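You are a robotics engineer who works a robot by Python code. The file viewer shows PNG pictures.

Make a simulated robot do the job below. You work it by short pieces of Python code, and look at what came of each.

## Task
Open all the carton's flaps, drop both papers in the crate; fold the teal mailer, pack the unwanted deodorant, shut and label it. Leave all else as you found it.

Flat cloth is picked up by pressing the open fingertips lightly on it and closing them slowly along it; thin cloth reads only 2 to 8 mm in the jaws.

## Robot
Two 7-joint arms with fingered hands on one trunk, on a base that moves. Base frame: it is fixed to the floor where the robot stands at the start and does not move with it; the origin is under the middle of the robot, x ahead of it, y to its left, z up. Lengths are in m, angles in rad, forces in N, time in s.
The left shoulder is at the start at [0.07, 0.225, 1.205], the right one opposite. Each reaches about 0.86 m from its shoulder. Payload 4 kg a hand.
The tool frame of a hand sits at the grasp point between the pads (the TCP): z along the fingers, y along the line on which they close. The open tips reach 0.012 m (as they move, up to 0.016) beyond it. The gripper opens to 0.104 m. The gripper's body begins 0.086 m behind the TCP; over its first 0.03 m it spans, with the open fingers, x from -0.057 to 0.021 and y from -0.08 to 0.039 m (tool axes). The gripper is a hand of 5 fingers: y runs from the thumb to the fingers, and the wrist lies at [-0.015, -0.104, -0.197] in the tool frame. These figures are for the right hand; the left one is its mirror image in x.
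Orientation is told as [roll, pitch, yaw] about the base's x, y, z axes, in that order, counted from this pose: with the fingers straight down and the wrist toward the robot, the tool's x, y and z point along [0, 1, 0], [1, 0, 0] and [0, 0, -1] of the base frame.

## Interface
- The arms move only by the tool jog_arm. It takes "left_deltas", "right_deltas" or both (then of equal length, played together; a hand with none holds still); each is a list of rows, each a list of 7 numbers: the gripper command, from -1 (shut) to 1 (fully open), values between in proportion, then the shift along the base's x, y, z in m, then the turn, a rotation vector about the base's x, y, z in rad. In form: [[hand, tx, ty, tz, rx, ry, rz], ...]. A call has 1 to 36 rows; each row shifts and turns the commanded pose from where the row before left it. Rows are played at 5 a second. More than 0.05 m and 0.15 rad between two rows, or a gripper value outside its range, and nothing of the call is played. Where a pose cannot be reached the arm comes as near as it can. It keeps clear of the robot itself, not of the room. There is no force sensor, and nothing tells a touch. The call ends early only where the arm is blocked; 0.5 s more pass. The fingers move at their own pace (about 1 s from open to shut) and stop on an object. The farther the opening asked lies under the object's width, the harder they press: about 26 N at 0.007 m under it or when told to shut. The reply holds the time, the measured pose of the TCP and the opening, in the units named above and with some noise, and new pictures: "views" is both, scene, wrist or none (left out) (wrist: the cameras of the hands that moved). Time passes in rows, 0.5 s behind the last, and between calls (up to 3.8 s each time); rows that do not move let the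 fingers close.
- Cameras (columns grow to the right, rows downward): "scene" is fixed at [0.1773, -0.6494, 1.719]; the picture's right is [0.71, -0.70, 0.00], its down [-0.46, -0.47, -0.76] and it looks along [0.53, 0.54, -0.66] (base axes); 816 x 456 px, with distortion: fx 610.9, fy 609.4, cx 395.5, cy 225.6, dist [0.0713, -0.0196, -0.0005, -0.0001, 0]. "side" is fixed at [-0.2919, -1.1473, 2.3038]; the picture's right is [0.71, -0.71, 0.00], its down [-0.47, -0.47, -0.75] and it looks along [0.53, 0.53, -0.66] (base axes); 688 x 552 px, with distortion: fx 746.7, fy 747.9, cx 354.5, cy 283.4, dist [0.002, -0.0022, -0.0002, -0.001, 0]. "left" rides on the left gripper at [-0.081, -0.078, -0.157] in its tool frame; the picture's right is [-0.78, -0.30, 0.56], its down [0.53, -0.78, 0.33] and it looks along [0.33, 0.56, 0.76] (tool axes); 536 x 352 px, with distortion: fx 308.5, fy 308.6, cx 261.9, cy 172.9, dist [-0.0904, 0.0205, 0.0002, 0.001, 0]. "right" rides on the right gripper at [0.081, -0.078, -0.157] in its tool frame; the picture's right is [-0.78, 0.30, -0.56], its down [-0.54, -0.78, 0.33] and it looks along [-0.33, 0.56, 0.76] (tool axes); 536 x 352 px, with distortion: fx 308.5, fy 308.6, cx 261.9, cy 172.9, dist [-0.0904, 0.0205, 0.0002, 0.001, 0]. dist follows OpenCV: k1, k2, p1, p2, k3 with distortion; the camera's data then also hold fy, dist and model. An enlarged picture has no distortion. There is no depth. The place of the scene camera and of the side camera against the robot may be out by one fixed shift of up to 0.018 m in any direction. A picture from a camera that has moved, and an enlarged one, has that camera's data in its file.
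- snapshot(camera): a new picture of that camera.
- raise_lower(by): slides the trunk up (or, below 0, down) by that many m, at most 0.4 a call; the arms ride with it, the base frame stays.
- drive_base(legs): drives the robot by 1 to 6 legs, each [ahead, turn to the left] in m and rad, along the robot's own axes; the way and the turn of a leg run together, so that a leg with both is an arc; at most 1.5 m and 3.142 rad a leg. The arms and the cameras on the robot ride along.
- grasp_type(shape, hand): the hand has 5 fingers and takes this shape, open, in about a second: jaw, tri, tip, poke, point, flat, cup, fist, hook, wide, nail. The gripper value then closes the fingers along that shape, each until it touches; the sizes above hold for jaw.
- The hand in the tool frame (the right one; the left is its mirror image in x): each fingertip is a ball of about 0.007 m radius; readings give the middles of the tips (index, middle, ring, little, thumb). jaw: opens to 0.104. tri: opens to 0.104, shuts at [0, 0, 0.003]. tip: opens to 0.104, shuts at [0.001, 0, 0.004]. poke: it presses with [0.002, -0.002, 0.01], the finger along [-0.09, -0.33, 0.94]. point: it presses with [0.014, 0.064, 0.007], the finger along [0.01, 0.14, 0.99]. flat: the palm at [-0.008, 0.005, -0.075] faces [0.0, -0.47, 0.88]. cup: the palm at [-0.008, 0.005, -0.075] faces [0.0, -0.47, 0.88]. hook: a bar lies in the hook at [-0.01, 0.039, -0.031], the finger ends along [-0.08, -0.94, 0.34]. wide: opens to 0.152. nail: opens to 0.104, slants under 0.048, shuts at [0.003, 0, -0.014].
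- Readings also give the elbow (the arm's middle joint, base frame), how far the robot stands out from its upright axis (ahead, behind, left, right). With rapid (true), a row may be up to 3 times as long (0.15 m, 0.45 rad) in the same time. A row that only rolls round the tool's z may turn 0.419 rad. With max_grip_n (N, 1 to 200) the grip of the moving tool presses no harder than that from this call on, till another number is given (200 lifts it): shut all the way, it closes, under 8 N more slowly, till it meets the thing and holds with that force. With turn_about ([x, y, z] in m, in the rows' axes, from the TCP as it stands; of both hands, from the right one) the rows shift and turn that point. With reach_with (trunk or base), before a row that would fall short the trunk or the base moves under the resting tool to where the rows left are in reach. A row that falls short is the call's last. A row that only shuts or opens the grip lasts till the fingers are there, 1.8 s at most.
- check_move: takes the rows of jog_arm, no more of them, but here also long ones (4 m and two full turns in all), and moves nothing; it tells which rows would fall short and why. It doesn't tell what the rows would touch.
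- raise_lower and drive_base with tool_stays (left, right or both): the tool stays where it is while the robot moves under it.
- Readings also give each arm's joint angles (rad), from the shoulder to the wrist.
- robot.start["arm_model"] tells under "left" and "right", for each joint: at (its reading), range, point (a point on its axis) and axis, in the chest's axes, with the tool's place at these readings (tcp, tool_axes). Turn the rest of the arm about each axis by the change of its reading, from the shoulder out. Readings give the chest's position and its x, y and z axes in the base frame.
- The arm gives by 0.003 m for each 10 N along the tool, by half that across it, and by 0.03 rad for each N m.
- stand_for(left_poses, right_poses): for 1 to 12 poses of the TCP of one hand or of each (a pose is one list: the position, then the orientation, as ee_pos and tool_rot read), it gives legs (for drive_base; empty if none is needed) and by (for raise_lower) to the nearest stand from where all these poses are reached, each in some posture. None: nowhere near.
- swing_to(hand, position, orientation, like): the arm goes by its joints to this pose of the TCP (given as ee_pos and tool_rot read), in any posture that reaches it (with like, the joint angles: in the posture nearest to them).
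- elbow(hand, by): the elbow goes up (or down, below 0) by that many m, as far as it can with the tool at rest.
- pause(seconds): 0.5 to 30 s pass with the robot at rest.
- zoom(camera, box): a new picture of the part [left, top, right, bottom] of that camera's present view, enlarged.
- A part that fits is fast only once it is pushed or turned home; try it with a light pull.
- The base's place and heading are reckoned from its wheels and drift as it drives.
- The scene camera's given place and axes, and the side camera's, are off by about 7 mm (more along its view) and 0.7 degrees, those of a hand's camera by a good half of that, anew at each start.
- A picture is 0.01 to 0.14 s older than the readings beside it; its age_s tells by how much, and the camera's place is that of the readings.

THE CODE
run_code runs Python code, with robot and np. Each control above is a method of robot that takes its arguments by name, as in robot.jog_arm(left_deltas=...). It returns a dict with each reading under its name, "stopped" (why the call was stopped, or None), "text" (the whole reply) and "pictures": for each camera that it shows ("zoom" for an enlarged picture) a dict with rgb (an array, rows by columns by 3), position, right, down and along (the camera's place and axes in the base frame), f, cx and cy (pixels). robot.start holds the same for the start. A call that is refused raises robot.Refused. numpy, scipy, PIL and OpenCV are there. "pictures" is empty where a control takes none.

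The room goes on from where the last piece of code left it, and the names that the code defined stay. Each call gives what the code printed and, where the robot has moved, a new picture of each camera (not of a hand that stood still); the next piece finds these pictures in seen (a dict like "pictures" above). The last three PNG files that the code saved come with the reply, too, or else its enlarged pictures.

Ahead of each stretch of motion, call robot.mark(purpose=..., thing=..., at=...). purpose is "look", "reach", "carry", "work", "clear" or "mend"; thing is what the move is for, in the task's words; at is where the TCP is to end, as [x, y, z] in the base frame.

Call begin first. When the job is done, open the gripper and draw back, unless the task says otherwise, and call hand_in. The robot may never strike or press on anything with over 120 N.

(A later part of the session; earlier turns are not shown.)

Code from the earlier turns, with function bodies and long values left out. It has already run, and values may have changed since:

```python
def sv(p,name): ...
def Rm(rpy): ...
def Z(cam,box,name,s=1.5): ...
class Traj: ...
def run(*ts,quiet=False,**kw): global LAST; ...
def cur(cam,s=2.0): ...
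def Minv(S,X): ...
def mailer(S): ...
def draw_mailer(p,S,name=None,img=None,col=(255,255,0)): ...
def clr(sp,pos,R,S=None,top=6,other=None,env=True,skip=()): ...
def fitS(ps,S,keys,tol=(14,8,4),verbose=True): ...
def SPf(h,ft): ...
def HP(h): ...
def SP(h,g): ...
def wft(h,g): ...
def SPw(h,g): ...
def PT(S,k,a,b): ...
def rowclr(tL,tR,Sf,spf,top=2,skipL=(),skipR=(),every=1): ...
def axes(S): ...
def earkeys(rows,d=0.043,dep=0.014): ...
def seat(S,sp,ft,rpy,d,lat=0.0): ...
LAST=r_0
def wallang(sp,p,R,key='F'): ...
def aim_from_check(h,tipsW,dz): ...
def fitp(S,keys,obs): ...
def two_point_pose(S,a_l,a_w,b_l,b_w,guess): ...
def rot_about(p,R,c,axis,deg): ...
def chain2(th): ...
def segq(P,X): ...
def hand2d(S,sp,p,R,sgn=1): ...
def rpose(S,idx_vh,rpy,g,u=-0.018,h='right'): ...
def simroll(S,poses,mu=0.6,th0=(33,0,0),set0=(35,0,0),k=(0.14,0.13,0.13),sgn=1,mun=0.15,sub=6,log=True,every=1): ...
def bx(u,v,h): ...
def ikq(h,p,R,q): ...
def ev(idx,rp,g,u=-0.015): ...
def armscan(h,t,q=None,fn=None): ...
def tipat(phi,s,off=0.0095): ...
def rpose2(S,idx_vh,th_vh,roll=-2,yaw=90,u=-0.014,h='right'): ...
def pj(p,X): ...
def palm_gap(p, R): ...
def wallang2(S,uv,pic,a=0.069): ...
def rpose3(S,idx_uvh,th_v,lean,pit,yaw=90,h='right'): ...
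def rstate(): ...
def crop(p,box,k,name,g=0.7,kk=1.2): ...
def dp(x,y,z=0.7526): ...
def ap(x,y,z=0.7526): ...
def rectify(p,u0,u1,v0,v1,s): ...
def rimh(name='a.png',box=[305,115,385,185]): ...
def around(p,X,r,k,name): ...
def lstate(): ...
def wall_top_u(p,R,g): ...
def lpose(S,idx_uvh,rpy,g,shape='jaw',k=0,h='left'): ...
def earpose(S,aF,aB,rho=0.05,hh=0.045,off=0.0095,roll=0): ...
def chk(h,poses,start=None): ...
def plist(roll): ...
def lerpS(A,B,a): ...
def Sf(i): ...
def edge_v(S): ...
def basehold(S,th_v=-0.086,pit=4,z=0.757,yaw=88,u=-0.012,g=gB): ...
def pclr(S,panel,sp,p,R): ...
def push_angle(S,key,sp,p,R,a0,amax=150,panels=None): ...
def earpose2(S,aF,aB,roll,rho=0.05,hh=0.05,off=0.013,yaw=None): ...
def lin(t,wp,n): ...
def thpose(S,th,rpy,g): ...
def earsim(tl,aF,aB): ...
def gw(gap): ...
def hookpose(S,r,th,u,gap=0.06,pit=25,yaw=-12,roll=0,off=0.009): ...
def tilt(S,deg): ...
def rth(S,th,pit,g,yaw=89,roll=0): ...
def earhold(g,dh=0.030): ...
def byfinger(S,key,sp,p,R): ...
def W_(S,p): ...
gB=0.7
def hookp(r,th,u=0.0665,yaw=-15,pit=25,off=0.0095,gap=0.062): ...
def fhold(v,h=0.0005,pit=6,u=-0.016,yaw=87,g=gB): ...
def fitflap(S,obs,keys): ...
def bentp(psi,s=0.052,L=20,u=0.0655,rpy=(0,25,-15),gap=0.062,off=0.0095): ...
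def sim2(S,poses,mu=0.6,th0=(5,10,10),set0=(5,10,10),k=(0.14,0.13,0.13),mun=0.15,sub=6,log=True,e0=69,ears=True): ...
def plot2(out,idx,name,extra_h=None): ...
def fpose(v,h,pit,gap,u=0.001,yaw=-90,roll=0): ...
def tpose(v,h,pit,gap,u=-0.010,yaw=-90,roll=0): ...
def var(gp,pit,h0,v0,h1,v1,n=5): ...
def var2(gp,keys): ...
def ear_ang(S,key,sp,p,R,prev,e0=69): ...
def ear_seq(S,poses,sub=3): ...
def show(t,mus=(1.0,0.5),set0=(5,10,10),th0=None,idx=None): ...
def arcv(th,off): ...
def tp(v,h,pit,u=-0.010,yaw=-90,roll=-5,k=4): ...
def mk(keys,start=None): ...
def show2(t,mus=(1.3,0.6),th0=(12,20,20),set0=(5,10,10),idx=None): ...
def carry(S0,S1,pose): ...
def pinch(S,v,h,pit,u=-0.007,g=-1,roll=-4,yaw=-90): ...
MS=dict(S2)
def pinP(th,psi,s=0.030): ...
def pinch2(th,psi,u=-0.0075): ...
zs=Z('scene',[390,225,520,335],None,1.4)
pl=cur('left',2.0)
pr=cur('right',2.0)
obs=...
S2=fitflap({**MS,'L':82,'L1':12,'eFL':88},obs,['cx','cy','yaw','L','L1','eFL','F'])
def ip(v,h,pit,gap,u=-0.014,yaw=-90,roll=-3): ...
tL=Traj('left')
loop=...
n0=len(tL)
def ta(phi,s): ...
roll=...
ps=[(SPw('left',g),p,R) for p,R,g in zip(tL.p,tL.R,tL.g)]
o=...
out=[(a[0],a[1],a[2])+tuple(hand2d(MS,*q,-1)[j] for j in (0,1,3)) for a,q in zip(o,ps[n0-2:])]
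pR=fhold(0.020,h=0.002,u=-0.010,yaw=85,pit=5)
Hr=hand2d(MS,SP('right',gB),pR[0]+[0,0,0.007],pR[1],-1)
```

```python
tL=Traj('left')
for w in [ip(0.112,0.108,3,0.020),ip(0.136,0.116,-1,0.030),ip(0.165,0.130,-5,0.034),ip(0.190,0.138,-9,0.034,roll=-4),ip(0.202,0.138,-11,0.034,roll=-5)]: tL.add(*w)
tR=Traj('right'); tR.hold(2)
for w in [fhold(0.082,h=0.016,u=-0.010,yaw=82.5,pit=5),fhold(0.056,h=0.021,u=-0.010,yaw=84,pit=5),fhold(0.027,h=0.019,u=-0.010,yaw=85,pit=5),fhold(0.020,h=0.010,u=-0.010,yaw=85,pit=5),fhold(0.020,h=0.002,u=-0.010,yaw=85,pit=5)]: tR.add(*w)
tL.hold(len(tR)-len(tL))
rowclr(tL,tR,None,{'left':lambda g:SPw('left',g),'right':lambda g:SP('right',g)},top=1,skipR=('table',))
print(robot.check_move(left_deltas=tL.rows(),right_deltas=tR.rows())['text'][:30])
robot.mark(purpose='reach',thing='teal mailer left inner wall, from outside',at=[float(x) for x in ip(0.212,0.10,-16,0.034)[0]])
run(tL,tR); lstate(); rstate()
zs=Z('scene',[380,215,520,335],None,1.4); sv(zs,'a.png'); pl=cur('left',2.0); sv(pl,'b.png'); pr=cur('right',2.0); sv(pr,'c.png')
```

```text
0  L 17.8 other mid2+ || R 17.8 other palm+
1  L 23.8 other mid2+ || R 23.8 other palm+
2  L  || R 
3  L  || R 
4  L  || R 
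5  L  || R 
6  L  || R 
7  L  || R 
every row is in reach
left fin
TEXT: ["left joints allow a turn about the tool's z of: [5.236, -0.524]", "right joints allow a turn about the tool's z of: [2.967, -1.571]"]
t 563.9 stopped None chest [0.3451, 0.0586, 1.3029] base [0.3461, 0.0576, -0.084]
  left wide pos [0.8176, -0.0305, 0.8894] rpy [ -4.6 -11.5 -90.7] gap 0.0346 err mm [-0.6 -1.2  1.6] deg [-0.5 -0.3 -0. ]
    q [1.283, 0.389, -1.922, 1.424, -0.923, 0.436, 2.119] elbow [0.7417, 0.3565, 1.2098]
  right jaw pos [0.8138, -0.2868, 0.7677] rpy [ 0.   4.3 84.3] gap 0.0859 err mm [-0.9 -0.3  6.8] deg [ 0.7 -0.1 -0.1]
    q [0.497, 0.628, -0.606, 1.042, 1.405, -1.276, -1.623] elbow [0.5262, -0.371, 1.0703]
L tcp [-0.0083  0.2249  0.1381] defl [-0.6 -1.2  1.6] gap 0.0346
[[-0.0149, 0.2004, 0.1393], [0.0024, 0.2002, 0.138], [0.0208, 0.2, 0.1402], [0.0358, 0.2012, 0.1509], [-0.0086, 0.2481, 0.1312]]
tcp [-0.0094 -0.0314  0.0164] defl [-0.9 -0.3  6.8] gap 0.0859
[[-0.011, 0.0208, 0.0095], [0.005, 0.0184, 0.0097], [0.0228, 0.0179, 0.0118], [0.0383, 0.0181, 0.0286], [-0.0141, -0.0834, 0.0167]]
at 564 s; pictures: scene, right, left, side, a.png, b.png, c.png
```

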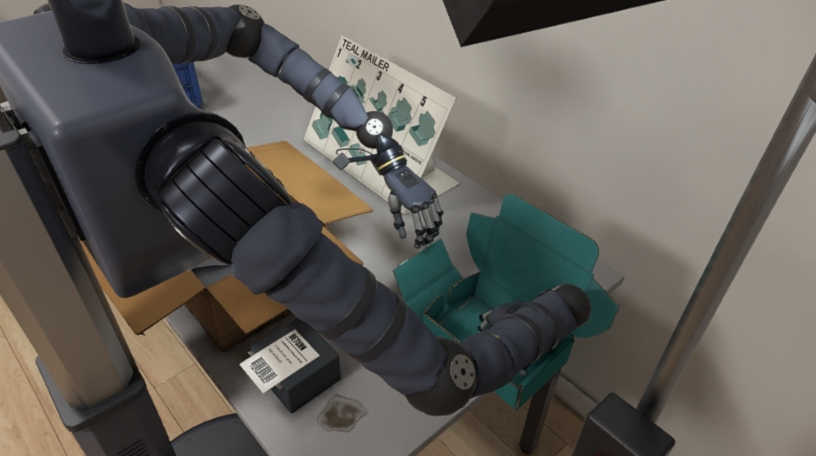

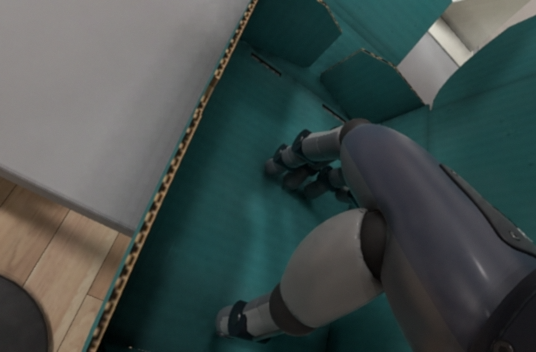

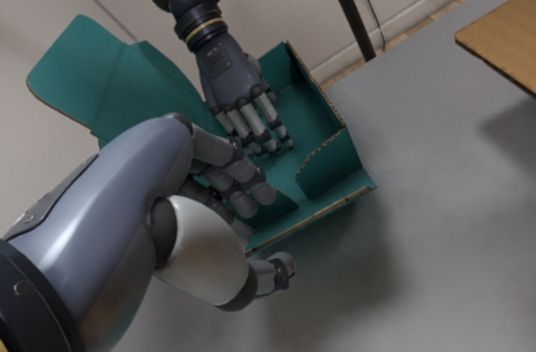

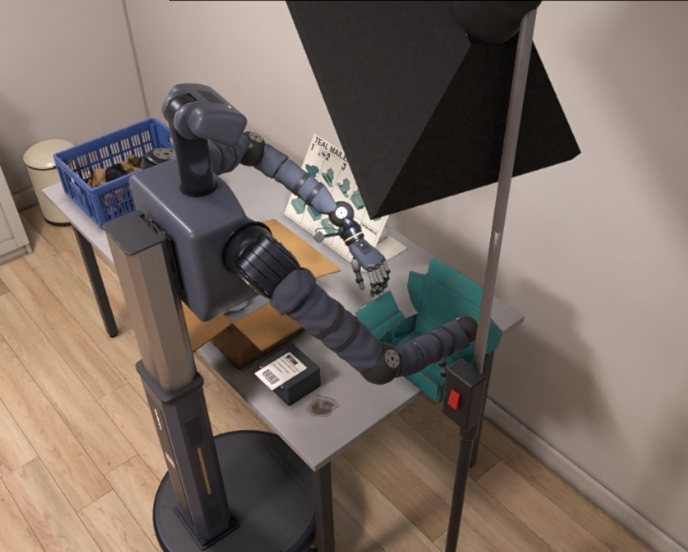

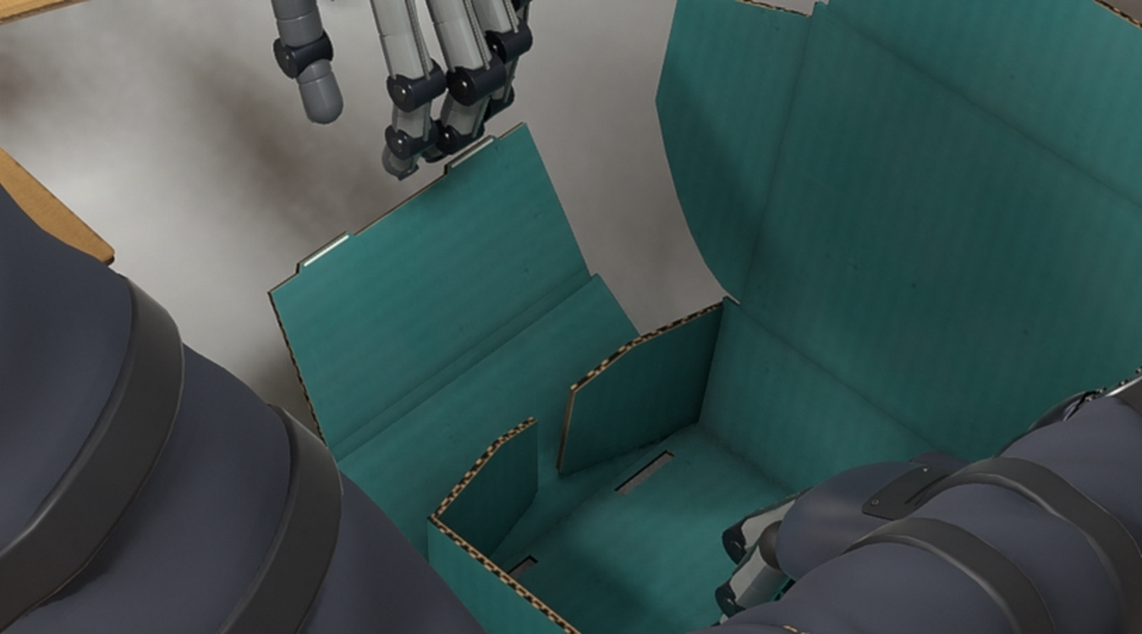

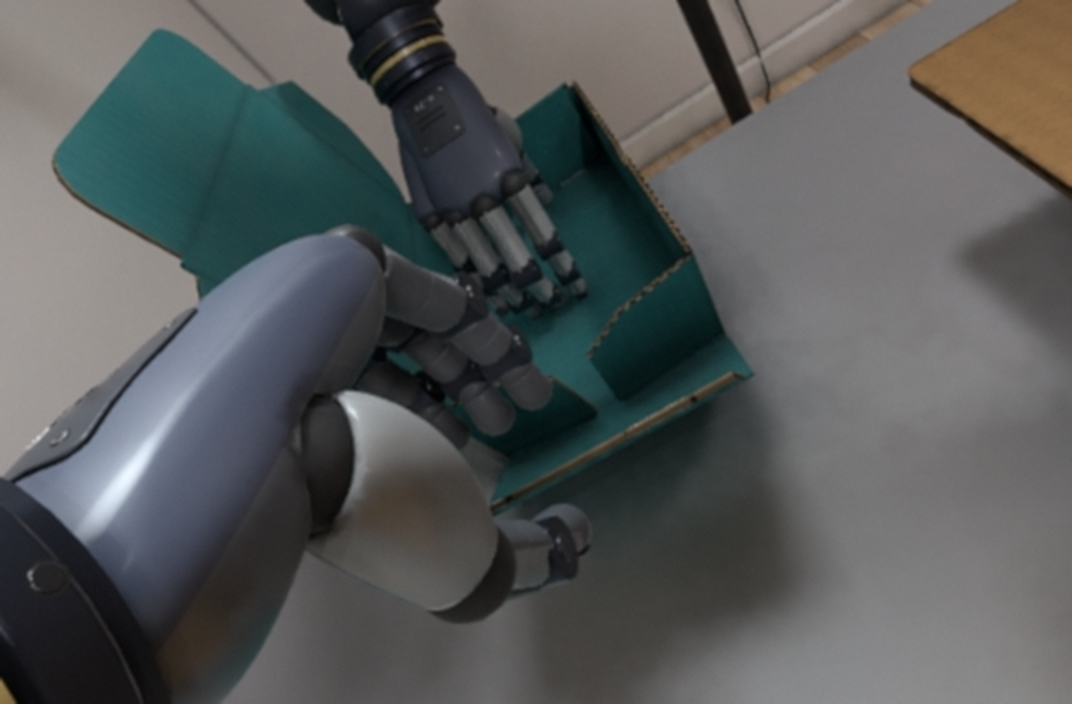

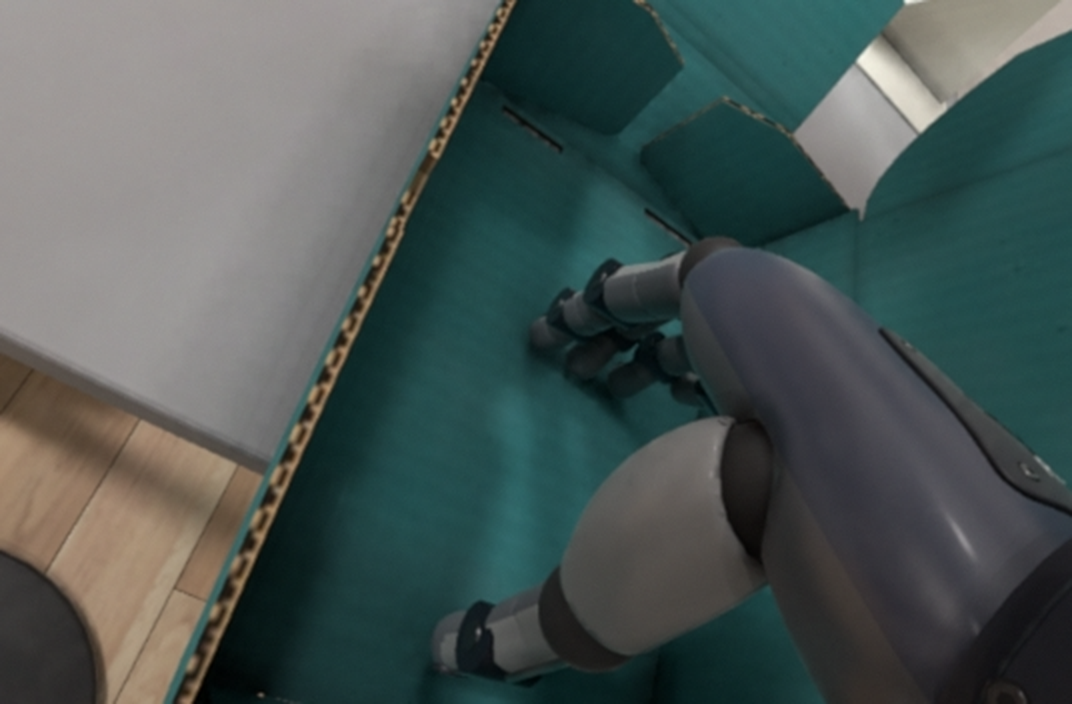

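```python
obs=[(zs,(269,294),'L2',0.0657,0.068),(zs,(525,123),'L2',0.0657,-0.068),(zs,(597,274),'L',0.068,-0.074),(zs,(432,517),'eFL',0,0.065),(zs,(533,419),'eFL',0.07,0.049),(zs,(573,388),'eBL',0.07,0.049),(zs,(560,468),'eBL',0.07,0.005),(zs,(724,300),'eBL',0,0.065),(zs,(657,101),'wL',0.058,0.062),
(pl,(740,374),'L2',0.0657,0.068),(pl,(752,375),'L',0.068,0.074),(pl,(689,258),'eFL',0,0.065),(pl,(590,357),'eFL',0.07,0.049),(pl,(725,334),'L',0,0.074),
(pr,(681,64),'eFL',0.07,0.049),(pr,(725,98),'eBL',0.07,0.049),(pr,(641,158),'eBL',0.07,0.005),(pr,(849,209),'eBL',0,0.065)]
S2=fitflap({**MS,'L':38,'L1':12,'eFL':79,'eBL':79},obs,['cx','cy','yaw','L','L1','eFL','eBL','F','B'])
draw_mailer(zs,S2,'a.png'); MS=dict(S2); print(np.round(Minv(MS,PT(MS,'L2',0.0657,0)),4))
```

```text
{'cx': 0.8221, 'cy': -0.2583, 'yaw': 0.3246, 'L': 35.0561, 'L1': 11.92, 'eFL': 78.63, 'eBL': 79.7634, 'F': 84.6754, 'B': 82.5918} [  1.  -0.  -4.  -1.  -4.   1.   0.   7.   1.   1.   4.  -0.  -1.   4.   1.  -0.   0.   1.  -8.   2.  -4.   0.   1.   1.  -3.   5.  -2.   5.  -3.  -1.  -2.  -1.  -4. -11.   0.   2.]
[0.     0.2099 0.1004]
at 564 s; pictures: a.png
```

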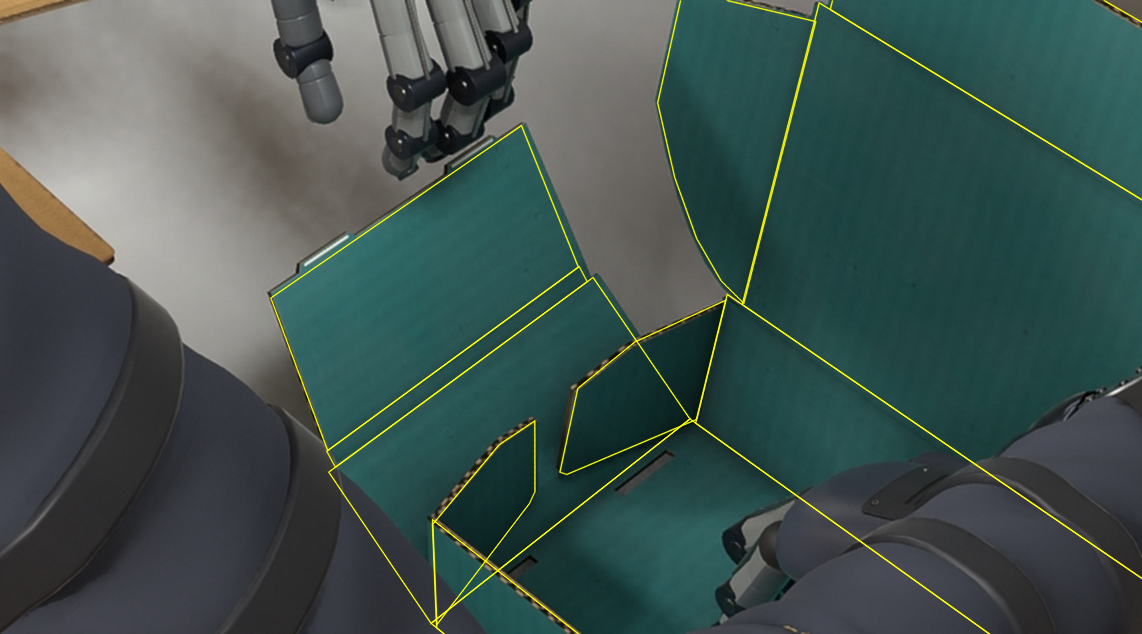

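```python
tL=Traj('left')
W=[ip(0.222,0.128,-10,0.030,u=-0.008,roll=-7),ip(0.233,0.108,-10,0.028,u=-0.006,roll=-8),ip(0.230,0.089,-10,0.028,u=-0.006,roll=-8),ip(0.207,0.087,-13,0.030,u=-0.008,roll=-7),ip(0.182,0.094,-17,0.032,u=-0.011,roll=-5),ip(0.158,0.101,-20,0.034),ip(0.135,0.106,-21,0.036)]
for w in W: tL.add(*w)
ps=[(SPw('left',g),p,R) for p,R,g in zip(tL.p,tL.R,tL.g)]
for sp,p,R in ps: print(clr(sp,p,R,None,top=2,skip=('table',)),'||',np.round(pclr(MS,'L2',sp,p,R)[0]*1000,1))
for mu,mun in ((0.9,0.15),(0.9,0.8)):
    o=simroll(MS,ps[2:],mu=mu,mun=mun,th0=(35,12,12),set0=(37,12,12),sgn=-1)
print(armscan('left',tL)[0]); print(robot.check_move(left_deltas=tL.rows())['text'][:30])
```

```text
|| 27.1
37.2 flapFar th1- || 16.8
22.3 flapFar th1- | 27.1 flapFar th2- || 14.5
21.1 flapFar th1+ | 26.1 flapFar collar- || 0.9
21.5 flapFar collar- | 38.9 flapFar th1- || -7.8
25.9 flapFar collar- || 12.1
34.0 flapFar collar- || -5.3
 || 3.4
0 [37. 12. 12.] 
1 [37. 12. 12.] 
2 [42. 17. 17.] mid2@2:0.0N/65 ring2@2:0.2N/65
3 [49. 20. 19.] mid2@2:0.1N/65 ring2@2:0.1N/65
4 [59. 21. 20.] mid2@2:0.4N/49
5 [68. 26. 23.] midN@2:0.9N/29
0 [37. 12. 12.] 
1 [37. 12. 12.] 
2 [42. 17. 17.] mid2@2:0.0N/65 ring2@2:0.2N/65
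3 [49. 20. 19.] mid2@2:0.1N/65 ring2@2:0.1N/65
4 [59. 21. 20.] mid2@2:0.4N/49
5 [70. 24. 21.] midN@2:0.6N/28
[125, 118, 99, 82, 71, 64, 60, 62]
every row is in reach
left fin
at 564 s; pictures: scene, side
```

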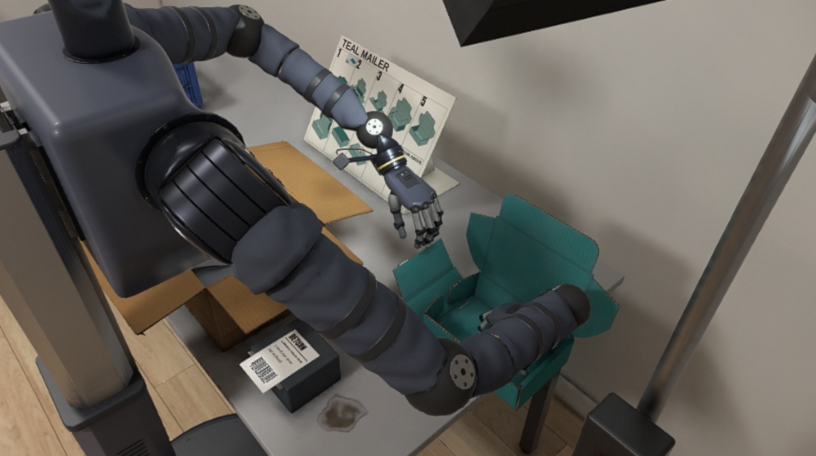

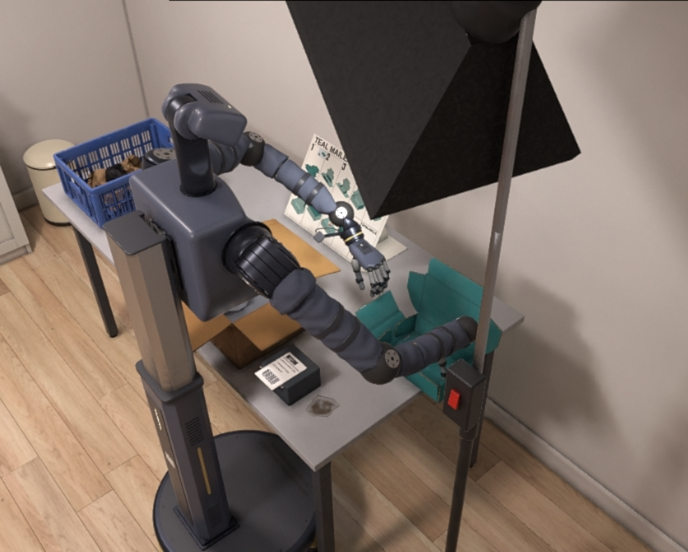

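```python
tL=Traj('left'); W[1]=ip(0.235,0.108,-10,0.028,u=-0.006,roll=-8); W[2]=ip(0.232,0.089,-10,0.028,u=-0.006,roll=-8)
for w in W: tL.add(*w)
print([round(float(min(pclr(MS,k,SPw('left',g),p,R)[0] for k in('wL','lid'))*1000)) for p,R,g in zip(tL.p,tL.R,tL.g)])
robot.mark(purpose='work',thing='teal mailer left side wall',at=[float(x) for x in tL.p[-1]])
run(tL); lstate(); rstate()
zs=Z('scene',[385,220,525,340],None,1.4); sv(zs,'a.png'); pl=cur('left',2.0); sv(pl,'b.png'); pr=cur('right',2.0); sv(pr,'c.png')
```

```text
[56, 63, 69, 65, 50, 43, 45, 42]
TEXT: ["left joints allow a turn about the tool's z of: [1.396, -3.491]"]
t 565.9 stopped None chest [0.3451, 0.0585, 1.3027] base [0.3462, 0.0576, -0.084]
  left wide pos [0.8137, -0.0991, 0.851] rpy [ -2.5 -21.2 -90. ] gap 0.0357 err mm [ 0.3 -0.3 -0.5] deg [-0.2 -0.5 -0.1]
    q [1.028, 0.262, -1.723, 1.22, -0.841, 0.4, 1.826] elbow [0.7199, 0.3196, 1.1317]
L tcp [-0.0075  0.1593  0.0997] defl [ 0.3 -0.3 -0.5] gap 0.0357
[[-0.0137, 0.1336, 0.1053], [0.0035, 0.1325, 0.1055], [0.0209, 0.1337, 0.1072], [0.0357, 0.1374, 0.1192], [-0.0075, 0.1823, 0.0866]]
tcp [-0.0098 -0.0285  0.0169] defl [-2.2 -0.4  7.3] gap 0.0869
[[-0.0106, 0.0237, 0.0101], [0.006, 0.0203, 0.0094], [0.0231, 0.0203, 0.0125], [0.0385, 0.0202, 0.0293], [-0.0152, -0.0805, 0.0171]]
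at 566 s; pictures: scene, left, side, a.png, b.png, c.png
```

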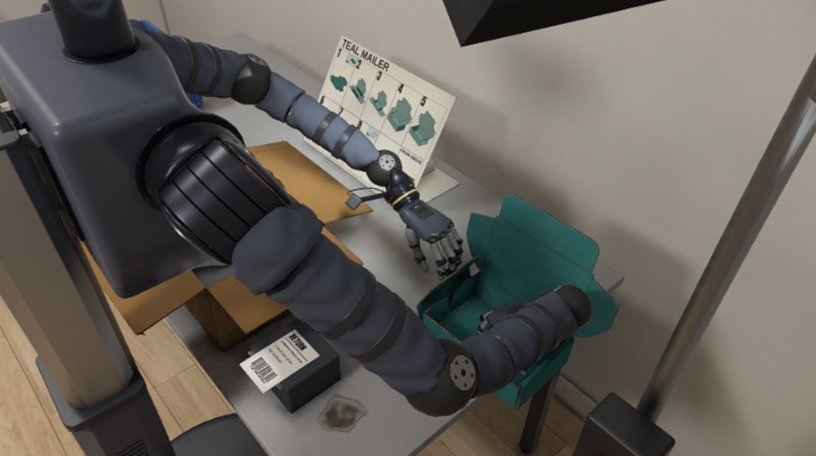

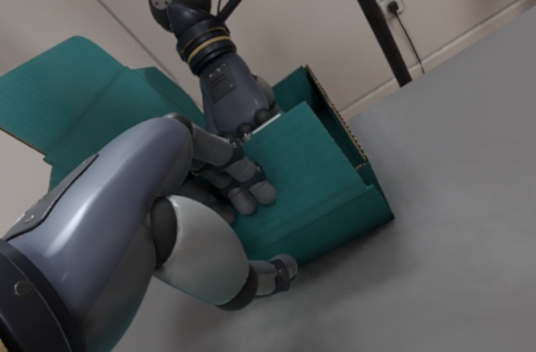

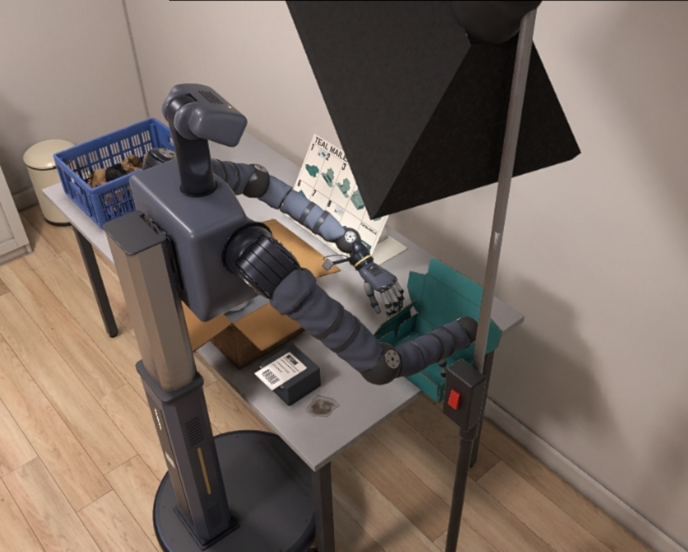

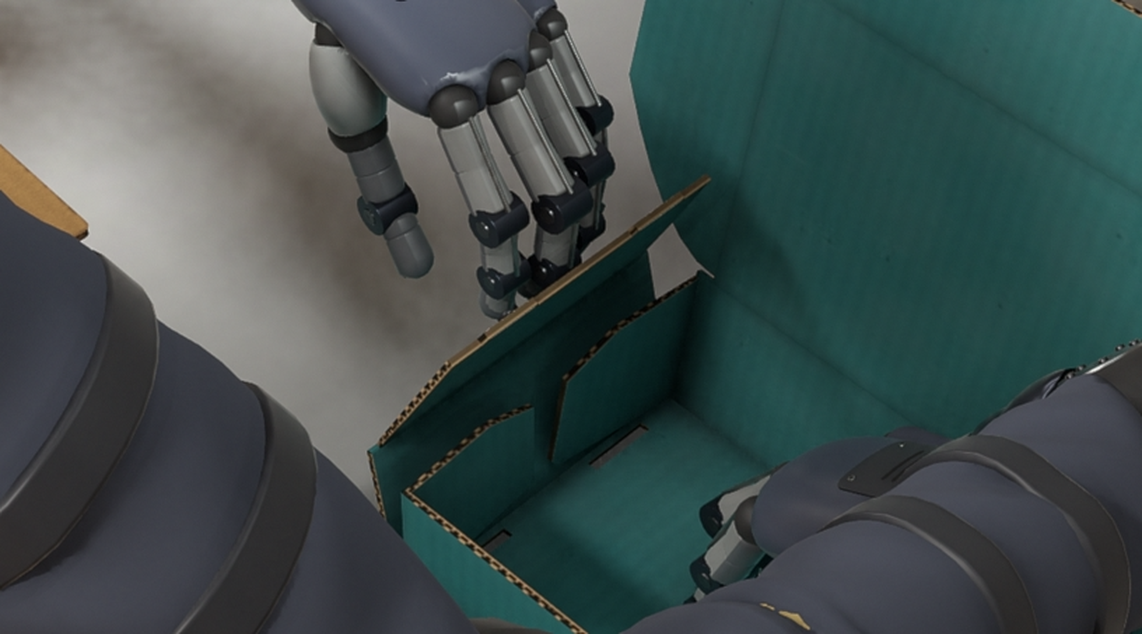

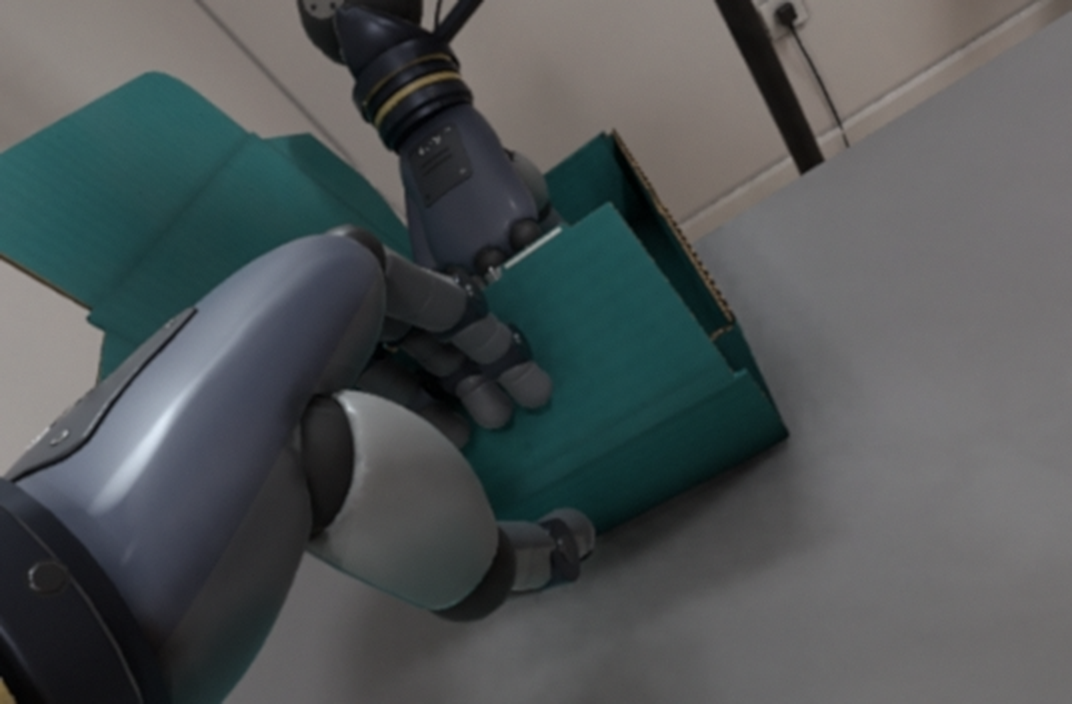

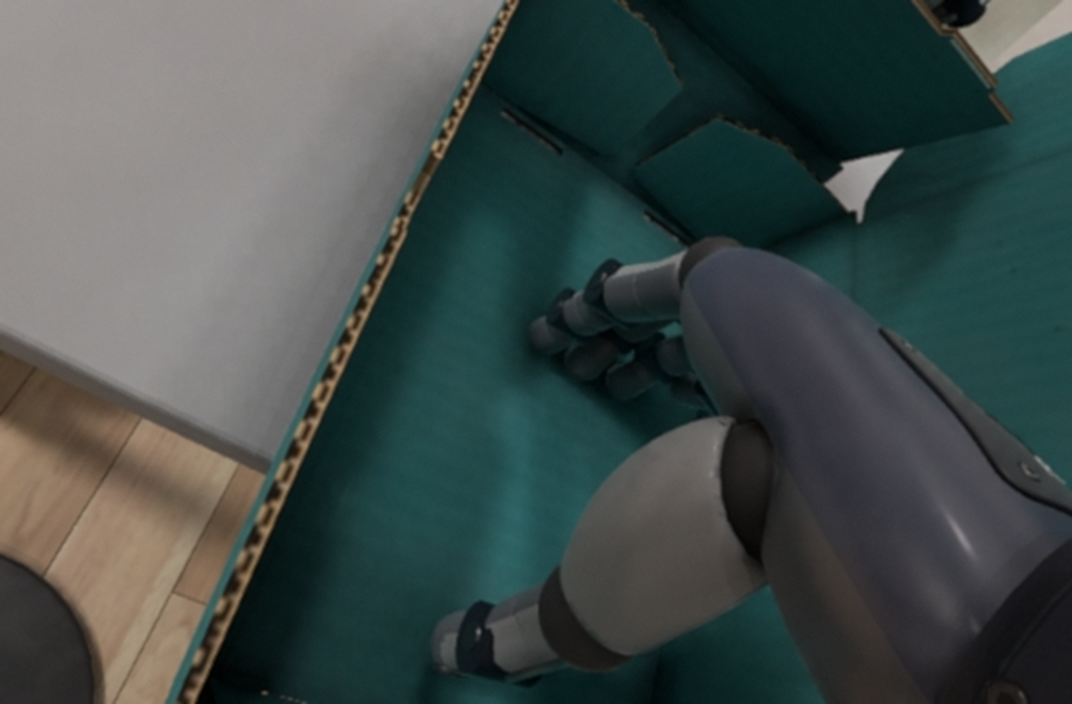

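```python
obs=[(zs,(448,364),'L2',0.0657,0.068),(zs,(709,178),'L2',0.0657,-0.068),(zs,(370,451),'L',0.068,0.074),(zs,(408,491),'eFL',0,0.065),(zs,(531,406),'eFL',0.07,0.049),(zs,(565,379),'eBL',0.07,0.049),(zs,(700,274),'eBL',0,0.065),(zs,(631,75),'wL',0.058,0.062),
(pl,(611,204),'L2',0.0657,0.068),(pl,(747,371),'L',0.068,0.074),(pl,(789,436),'L',0,0.074),(pr,(1012,121),'L2',0.0657,-0.068),(pr,(719,117),'eBL',0.07,0.049),(pr,(849,211),'eBL',0,0.065)]
S2=fitflap({**MS,'L':70,'L1':24,'eFL':86,'eBL':86},obs,['cx','cy','yaw','L','L1','eFL','eBL','F','B']); MS=dict(S2)
tL=Traj('left')
W=[ip(0.116,0.111,-22,0.044),ip(*ta(36,0.038),-24,0.052),ip(*ta(56,0.039),-25,0.054),ip(*ta(75,0.040),-25,0.054),ip(*ta(92,0.042),-22,0.051),ip(*ta(108,0.044),-17,0.049),ip(*ta(122,0.045),-12,0.046)]
for w in W: tL.add(*w)
ps=[(SPw('left',g),p,R) for p,R,g in zip(tL.p,tL.R,tL.g)]
print('thumb',[tuple(np.round(Minv(MS,p+R@wft('left',g)[4])[1:]*1000).astype(int).tolist()) for p,R,g in zip(tL.p,tL.R,tL.g)])
for mu,mun in ((0.9,0.25),(0.9,0.8)):
    o=simroll(MS,ps,mu=mu,mun=mun,th0=(MS['L'],MS['L1'],MS['L1']),set0=(40,13,13),sgn=-1,sub=12)
oth=(SPf('right',np.array(LAST['right_fingertips'])),np.array(LAST['right_ee_pos']),Rm(LAST['right_tool_rot']))
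print([clr(sp,p,R,None,top=1,other=oth,skip=('table',)) for sp,p,R in ps])
print([round(float(pclr({**MS,'L':90,'L1':f/2,'L2':f/2},'L2',*oth)[0]*1000),1) for f in (75,90,100,110,120)])
```

```text
{'cx': 0.8202, 'cy': -0.2571, 'yaw': -0.3289, 'L': 73.888, 'L1': 21.2898, 'eFL': 86.4768, 'eBL': 88.0744, 'F': 87.6796, 'B': 82.626} [ 1.  0. -2. -1. -0. -1. -1. -1. -1.  1.  1. -2. -2. -0. -0.  1. -1. -3. -3.  1.  0.  0. -3. -0. -2.  1. -2.  5.]
thumb [(182, 88), (171, 90), (160, 84), (148, 75), (138, 65), (130, 57), (126, 49), (126, 44)]
0 [68. 26. 24.] idxN@2:0.0N/31 midN@2:0.8N/29
1 [74. 30. 27.] midN@2:0.9N/38
2 [75. 37. 32.] midN@2:0.9N/49
3 [72. 46. 40.] midN@2:0.9N/61
4 [78. 48. 44.] th3@0:0.9N/68 midN@2:0.9N/59
5 [84. 51. 47.] th3@0:1.1N/58 midN@2:1.0N/56
6 [87. 58. 51.] mid3@2:0.3N/49 th3@0:0.8N/50 midN@2:0.8N/56
7 [87. 66. 55.] mid3@2:1.0N/49 th3@0:0.5N/44 midN@2:0.3N/57
0 [70. 24. 22.] idxN@2:0.1N/30 midN@2:0.7N/28
1 [77. 27. 24.] midN@2:0.7N/35
2 [83. 29. 27.] midN@2:0.8N/41
3 [88. 34. 30.] midN@2:0.9N/42
4 [90. 43. 34.] midN@2:1.1N/44
5 [90. 51. 41.] midN@2:1.1N/48
6 [90. 59. 48.] mid3@2:0.4N/44 midN@2:0.8N/52
7 [88. 67. 54.] mid3@2:1.0N/48 th3@0:0.1N/44 midN@2:0.3N/56
['', '', '', '', '37.7 flapFar wrist-', '30.9 other midN+', '23.7 other midN+', '19.8 other mid2+']
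[26.4, 16.9, 12.3, 12.2, 17.8]
at 566 s; pictures: none, as the robot has not moved
```

```python
robot.mark(purpose='work',thing='teal mailer left inner wall',at=[float(x) for x in tL.p[-1]])
run(tL); lstate(); rstate()
zs=Z('scene',[400,240,520,345],None,1.4); sv(zs,'a.png'); pl=cur('left',2.0); sv(pl,'b.png'); pr=cur('right',2.0); sv(pr,'c.png')
```

```text
TEXT: ["left joints allow a turn about the tool's z of: [0.349, -0.524]"]
t 567.8 stopped None chest [0.3454, 0.0585, 1.3015] base [0.3462, 0.0576, -0.084]
  left wide pos [0.815, -0.1611, 0.8051] rpy [ -2.8 -12.4 -90.4] gap 0.0427 err mm [ 2.  -0.2  1.3] deg [-0.4 -0.2 -0. ]
    q [1.021, -0.04, -1.799, 0.86, -0.944, 0.461, 1.965] elbow [0.7091, 0.221, 1.1255]
L tcp [-0.0058  0.096   0.0538] defl [ 2.  -0.2  1.3] gap 0.0427
[[-0.0118, 0.069, 0.0555], [0.0047, 0.0654, 0.0574], [0.0218, 0.0689, 0.0583], [0.0368, 0.0691, 0.0705], [-0.0077, 0.1189, 0.0471]]
tcp [-0.0066 -0.0292  0.0179] defl [-1.2  0.2  8.3] gap 0.0863
[[-0.008, 0.023, 0.0111], [0.0099, 0.0193, 0.0103], [0.0258, 0.0199, 0.0135], [0.0412, 0.0201, 0.0303], [-0.0115, -0.0812, 0.0181]]
at 568 s; pictures: scene, left, side, a.png, b.png, c.png
```

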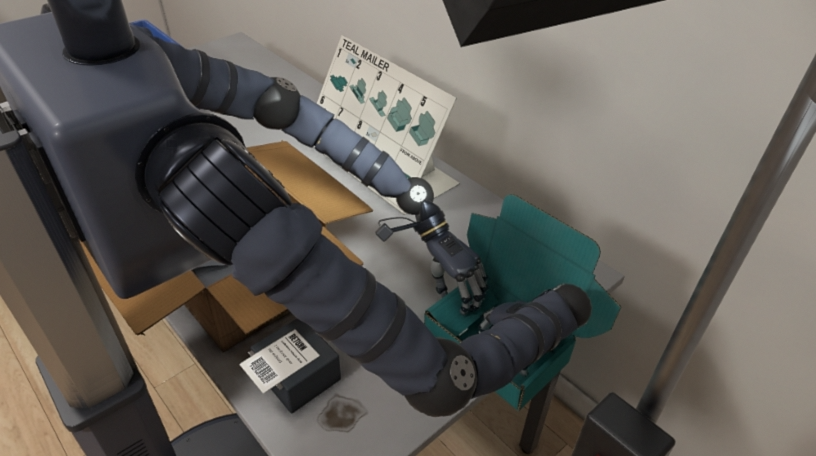

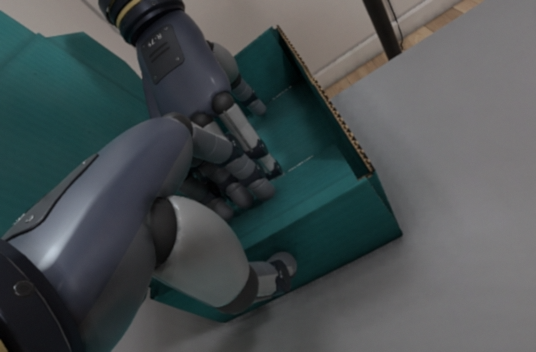

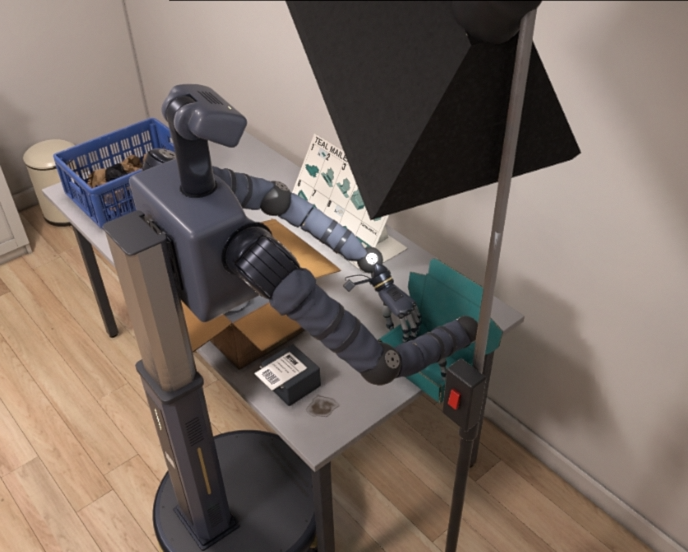

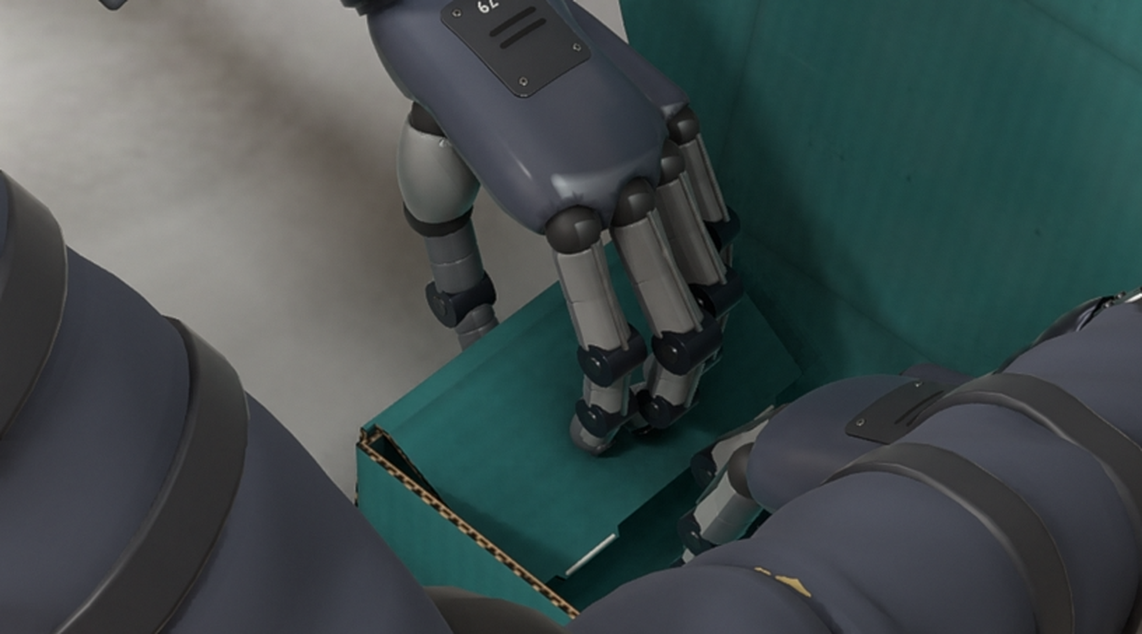

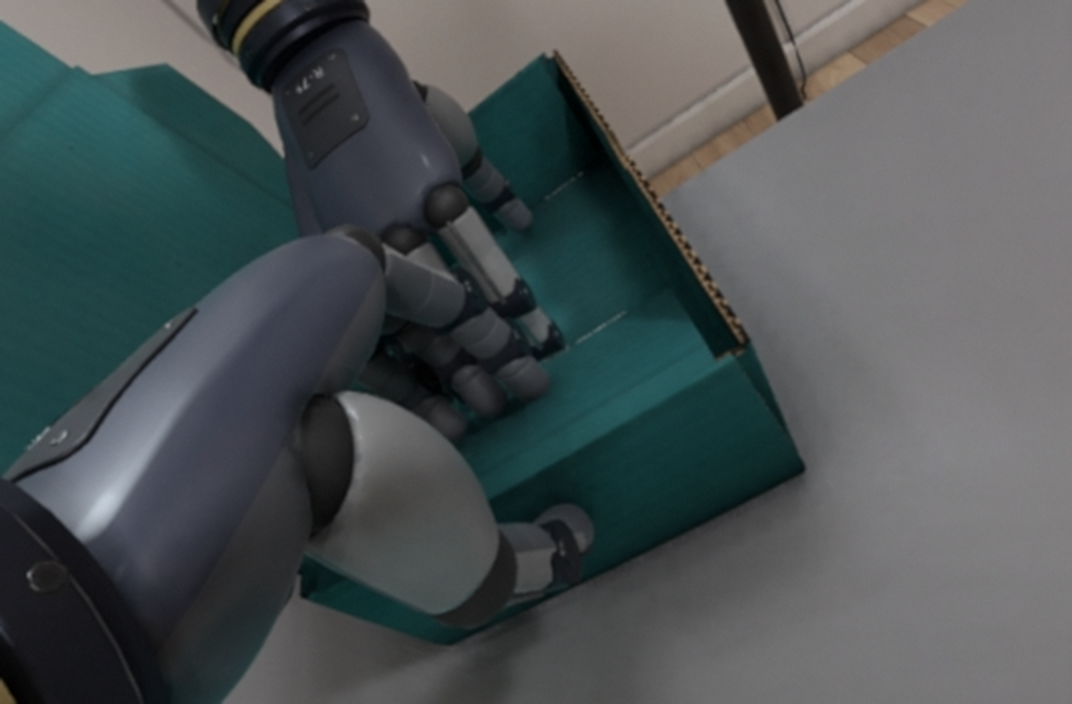

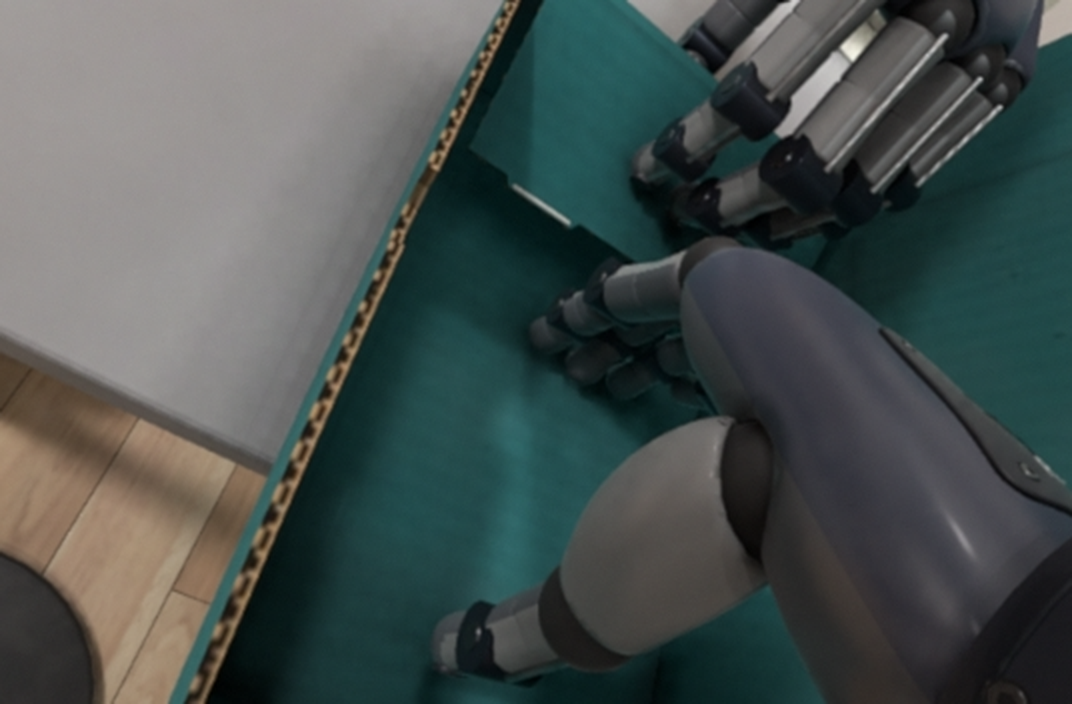

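```python
obs=[(zs,(801,374),'L2',0.0657,-0.068),(zs,(358,446),'F',0.068,0.1125*np.sign(mailer(MS)['F'][2]@axes(MS)[1])),
(pl,(804,467),'L',0,0.074),(pl,(449,644),'L',0,-0.074),(pl,(302,596),'L',0.068,-0.074),(pl,(738,358),'L',0.068,0.074),(pl,(673,287),'L2',0.0657,0.068),(pr,(471,147),'L2',0.0657,0.068),(pr,(513,185),'L2',0.0685,0.053),(pr,(570,225),'L2',0.0685,0.025)]
S2=fitflap({**MS,'L':90,'L1':60},obs,['cx','cy','yaw','L','L1','F'])
draw_mailer(zs,S2,'a.png'); draw_mailer(pl,S2,'b.png')
zb=Z('scene',[370,180,640,420],None,1.3); S3=fitS([zb],{**S2},['cx','cy','yaw','B','lid']); draw_mailer(zb,S3,'c.png')
```

```text
{'cx': 0.8229, 'cy': -0.261, 'yaw': 0.1863, 'L': 91.4219, 'L1': 59.9657, 'F': 84.104} [ -1.  -5.   0.   0.  -2.   1.   0.   1.  11.  -1. -12.  -1.  -4.   3.  -3.  -3.  -9.  -7.   4.  -0.]
{'cx': 0.8238, 'cy': -0.2596, 'yaw': -0.3875, 'B': 84.4206, 'lid': -1.0815} inliers 125 of 183
at 568 s; pictures: a.png, b.png, c.png
```

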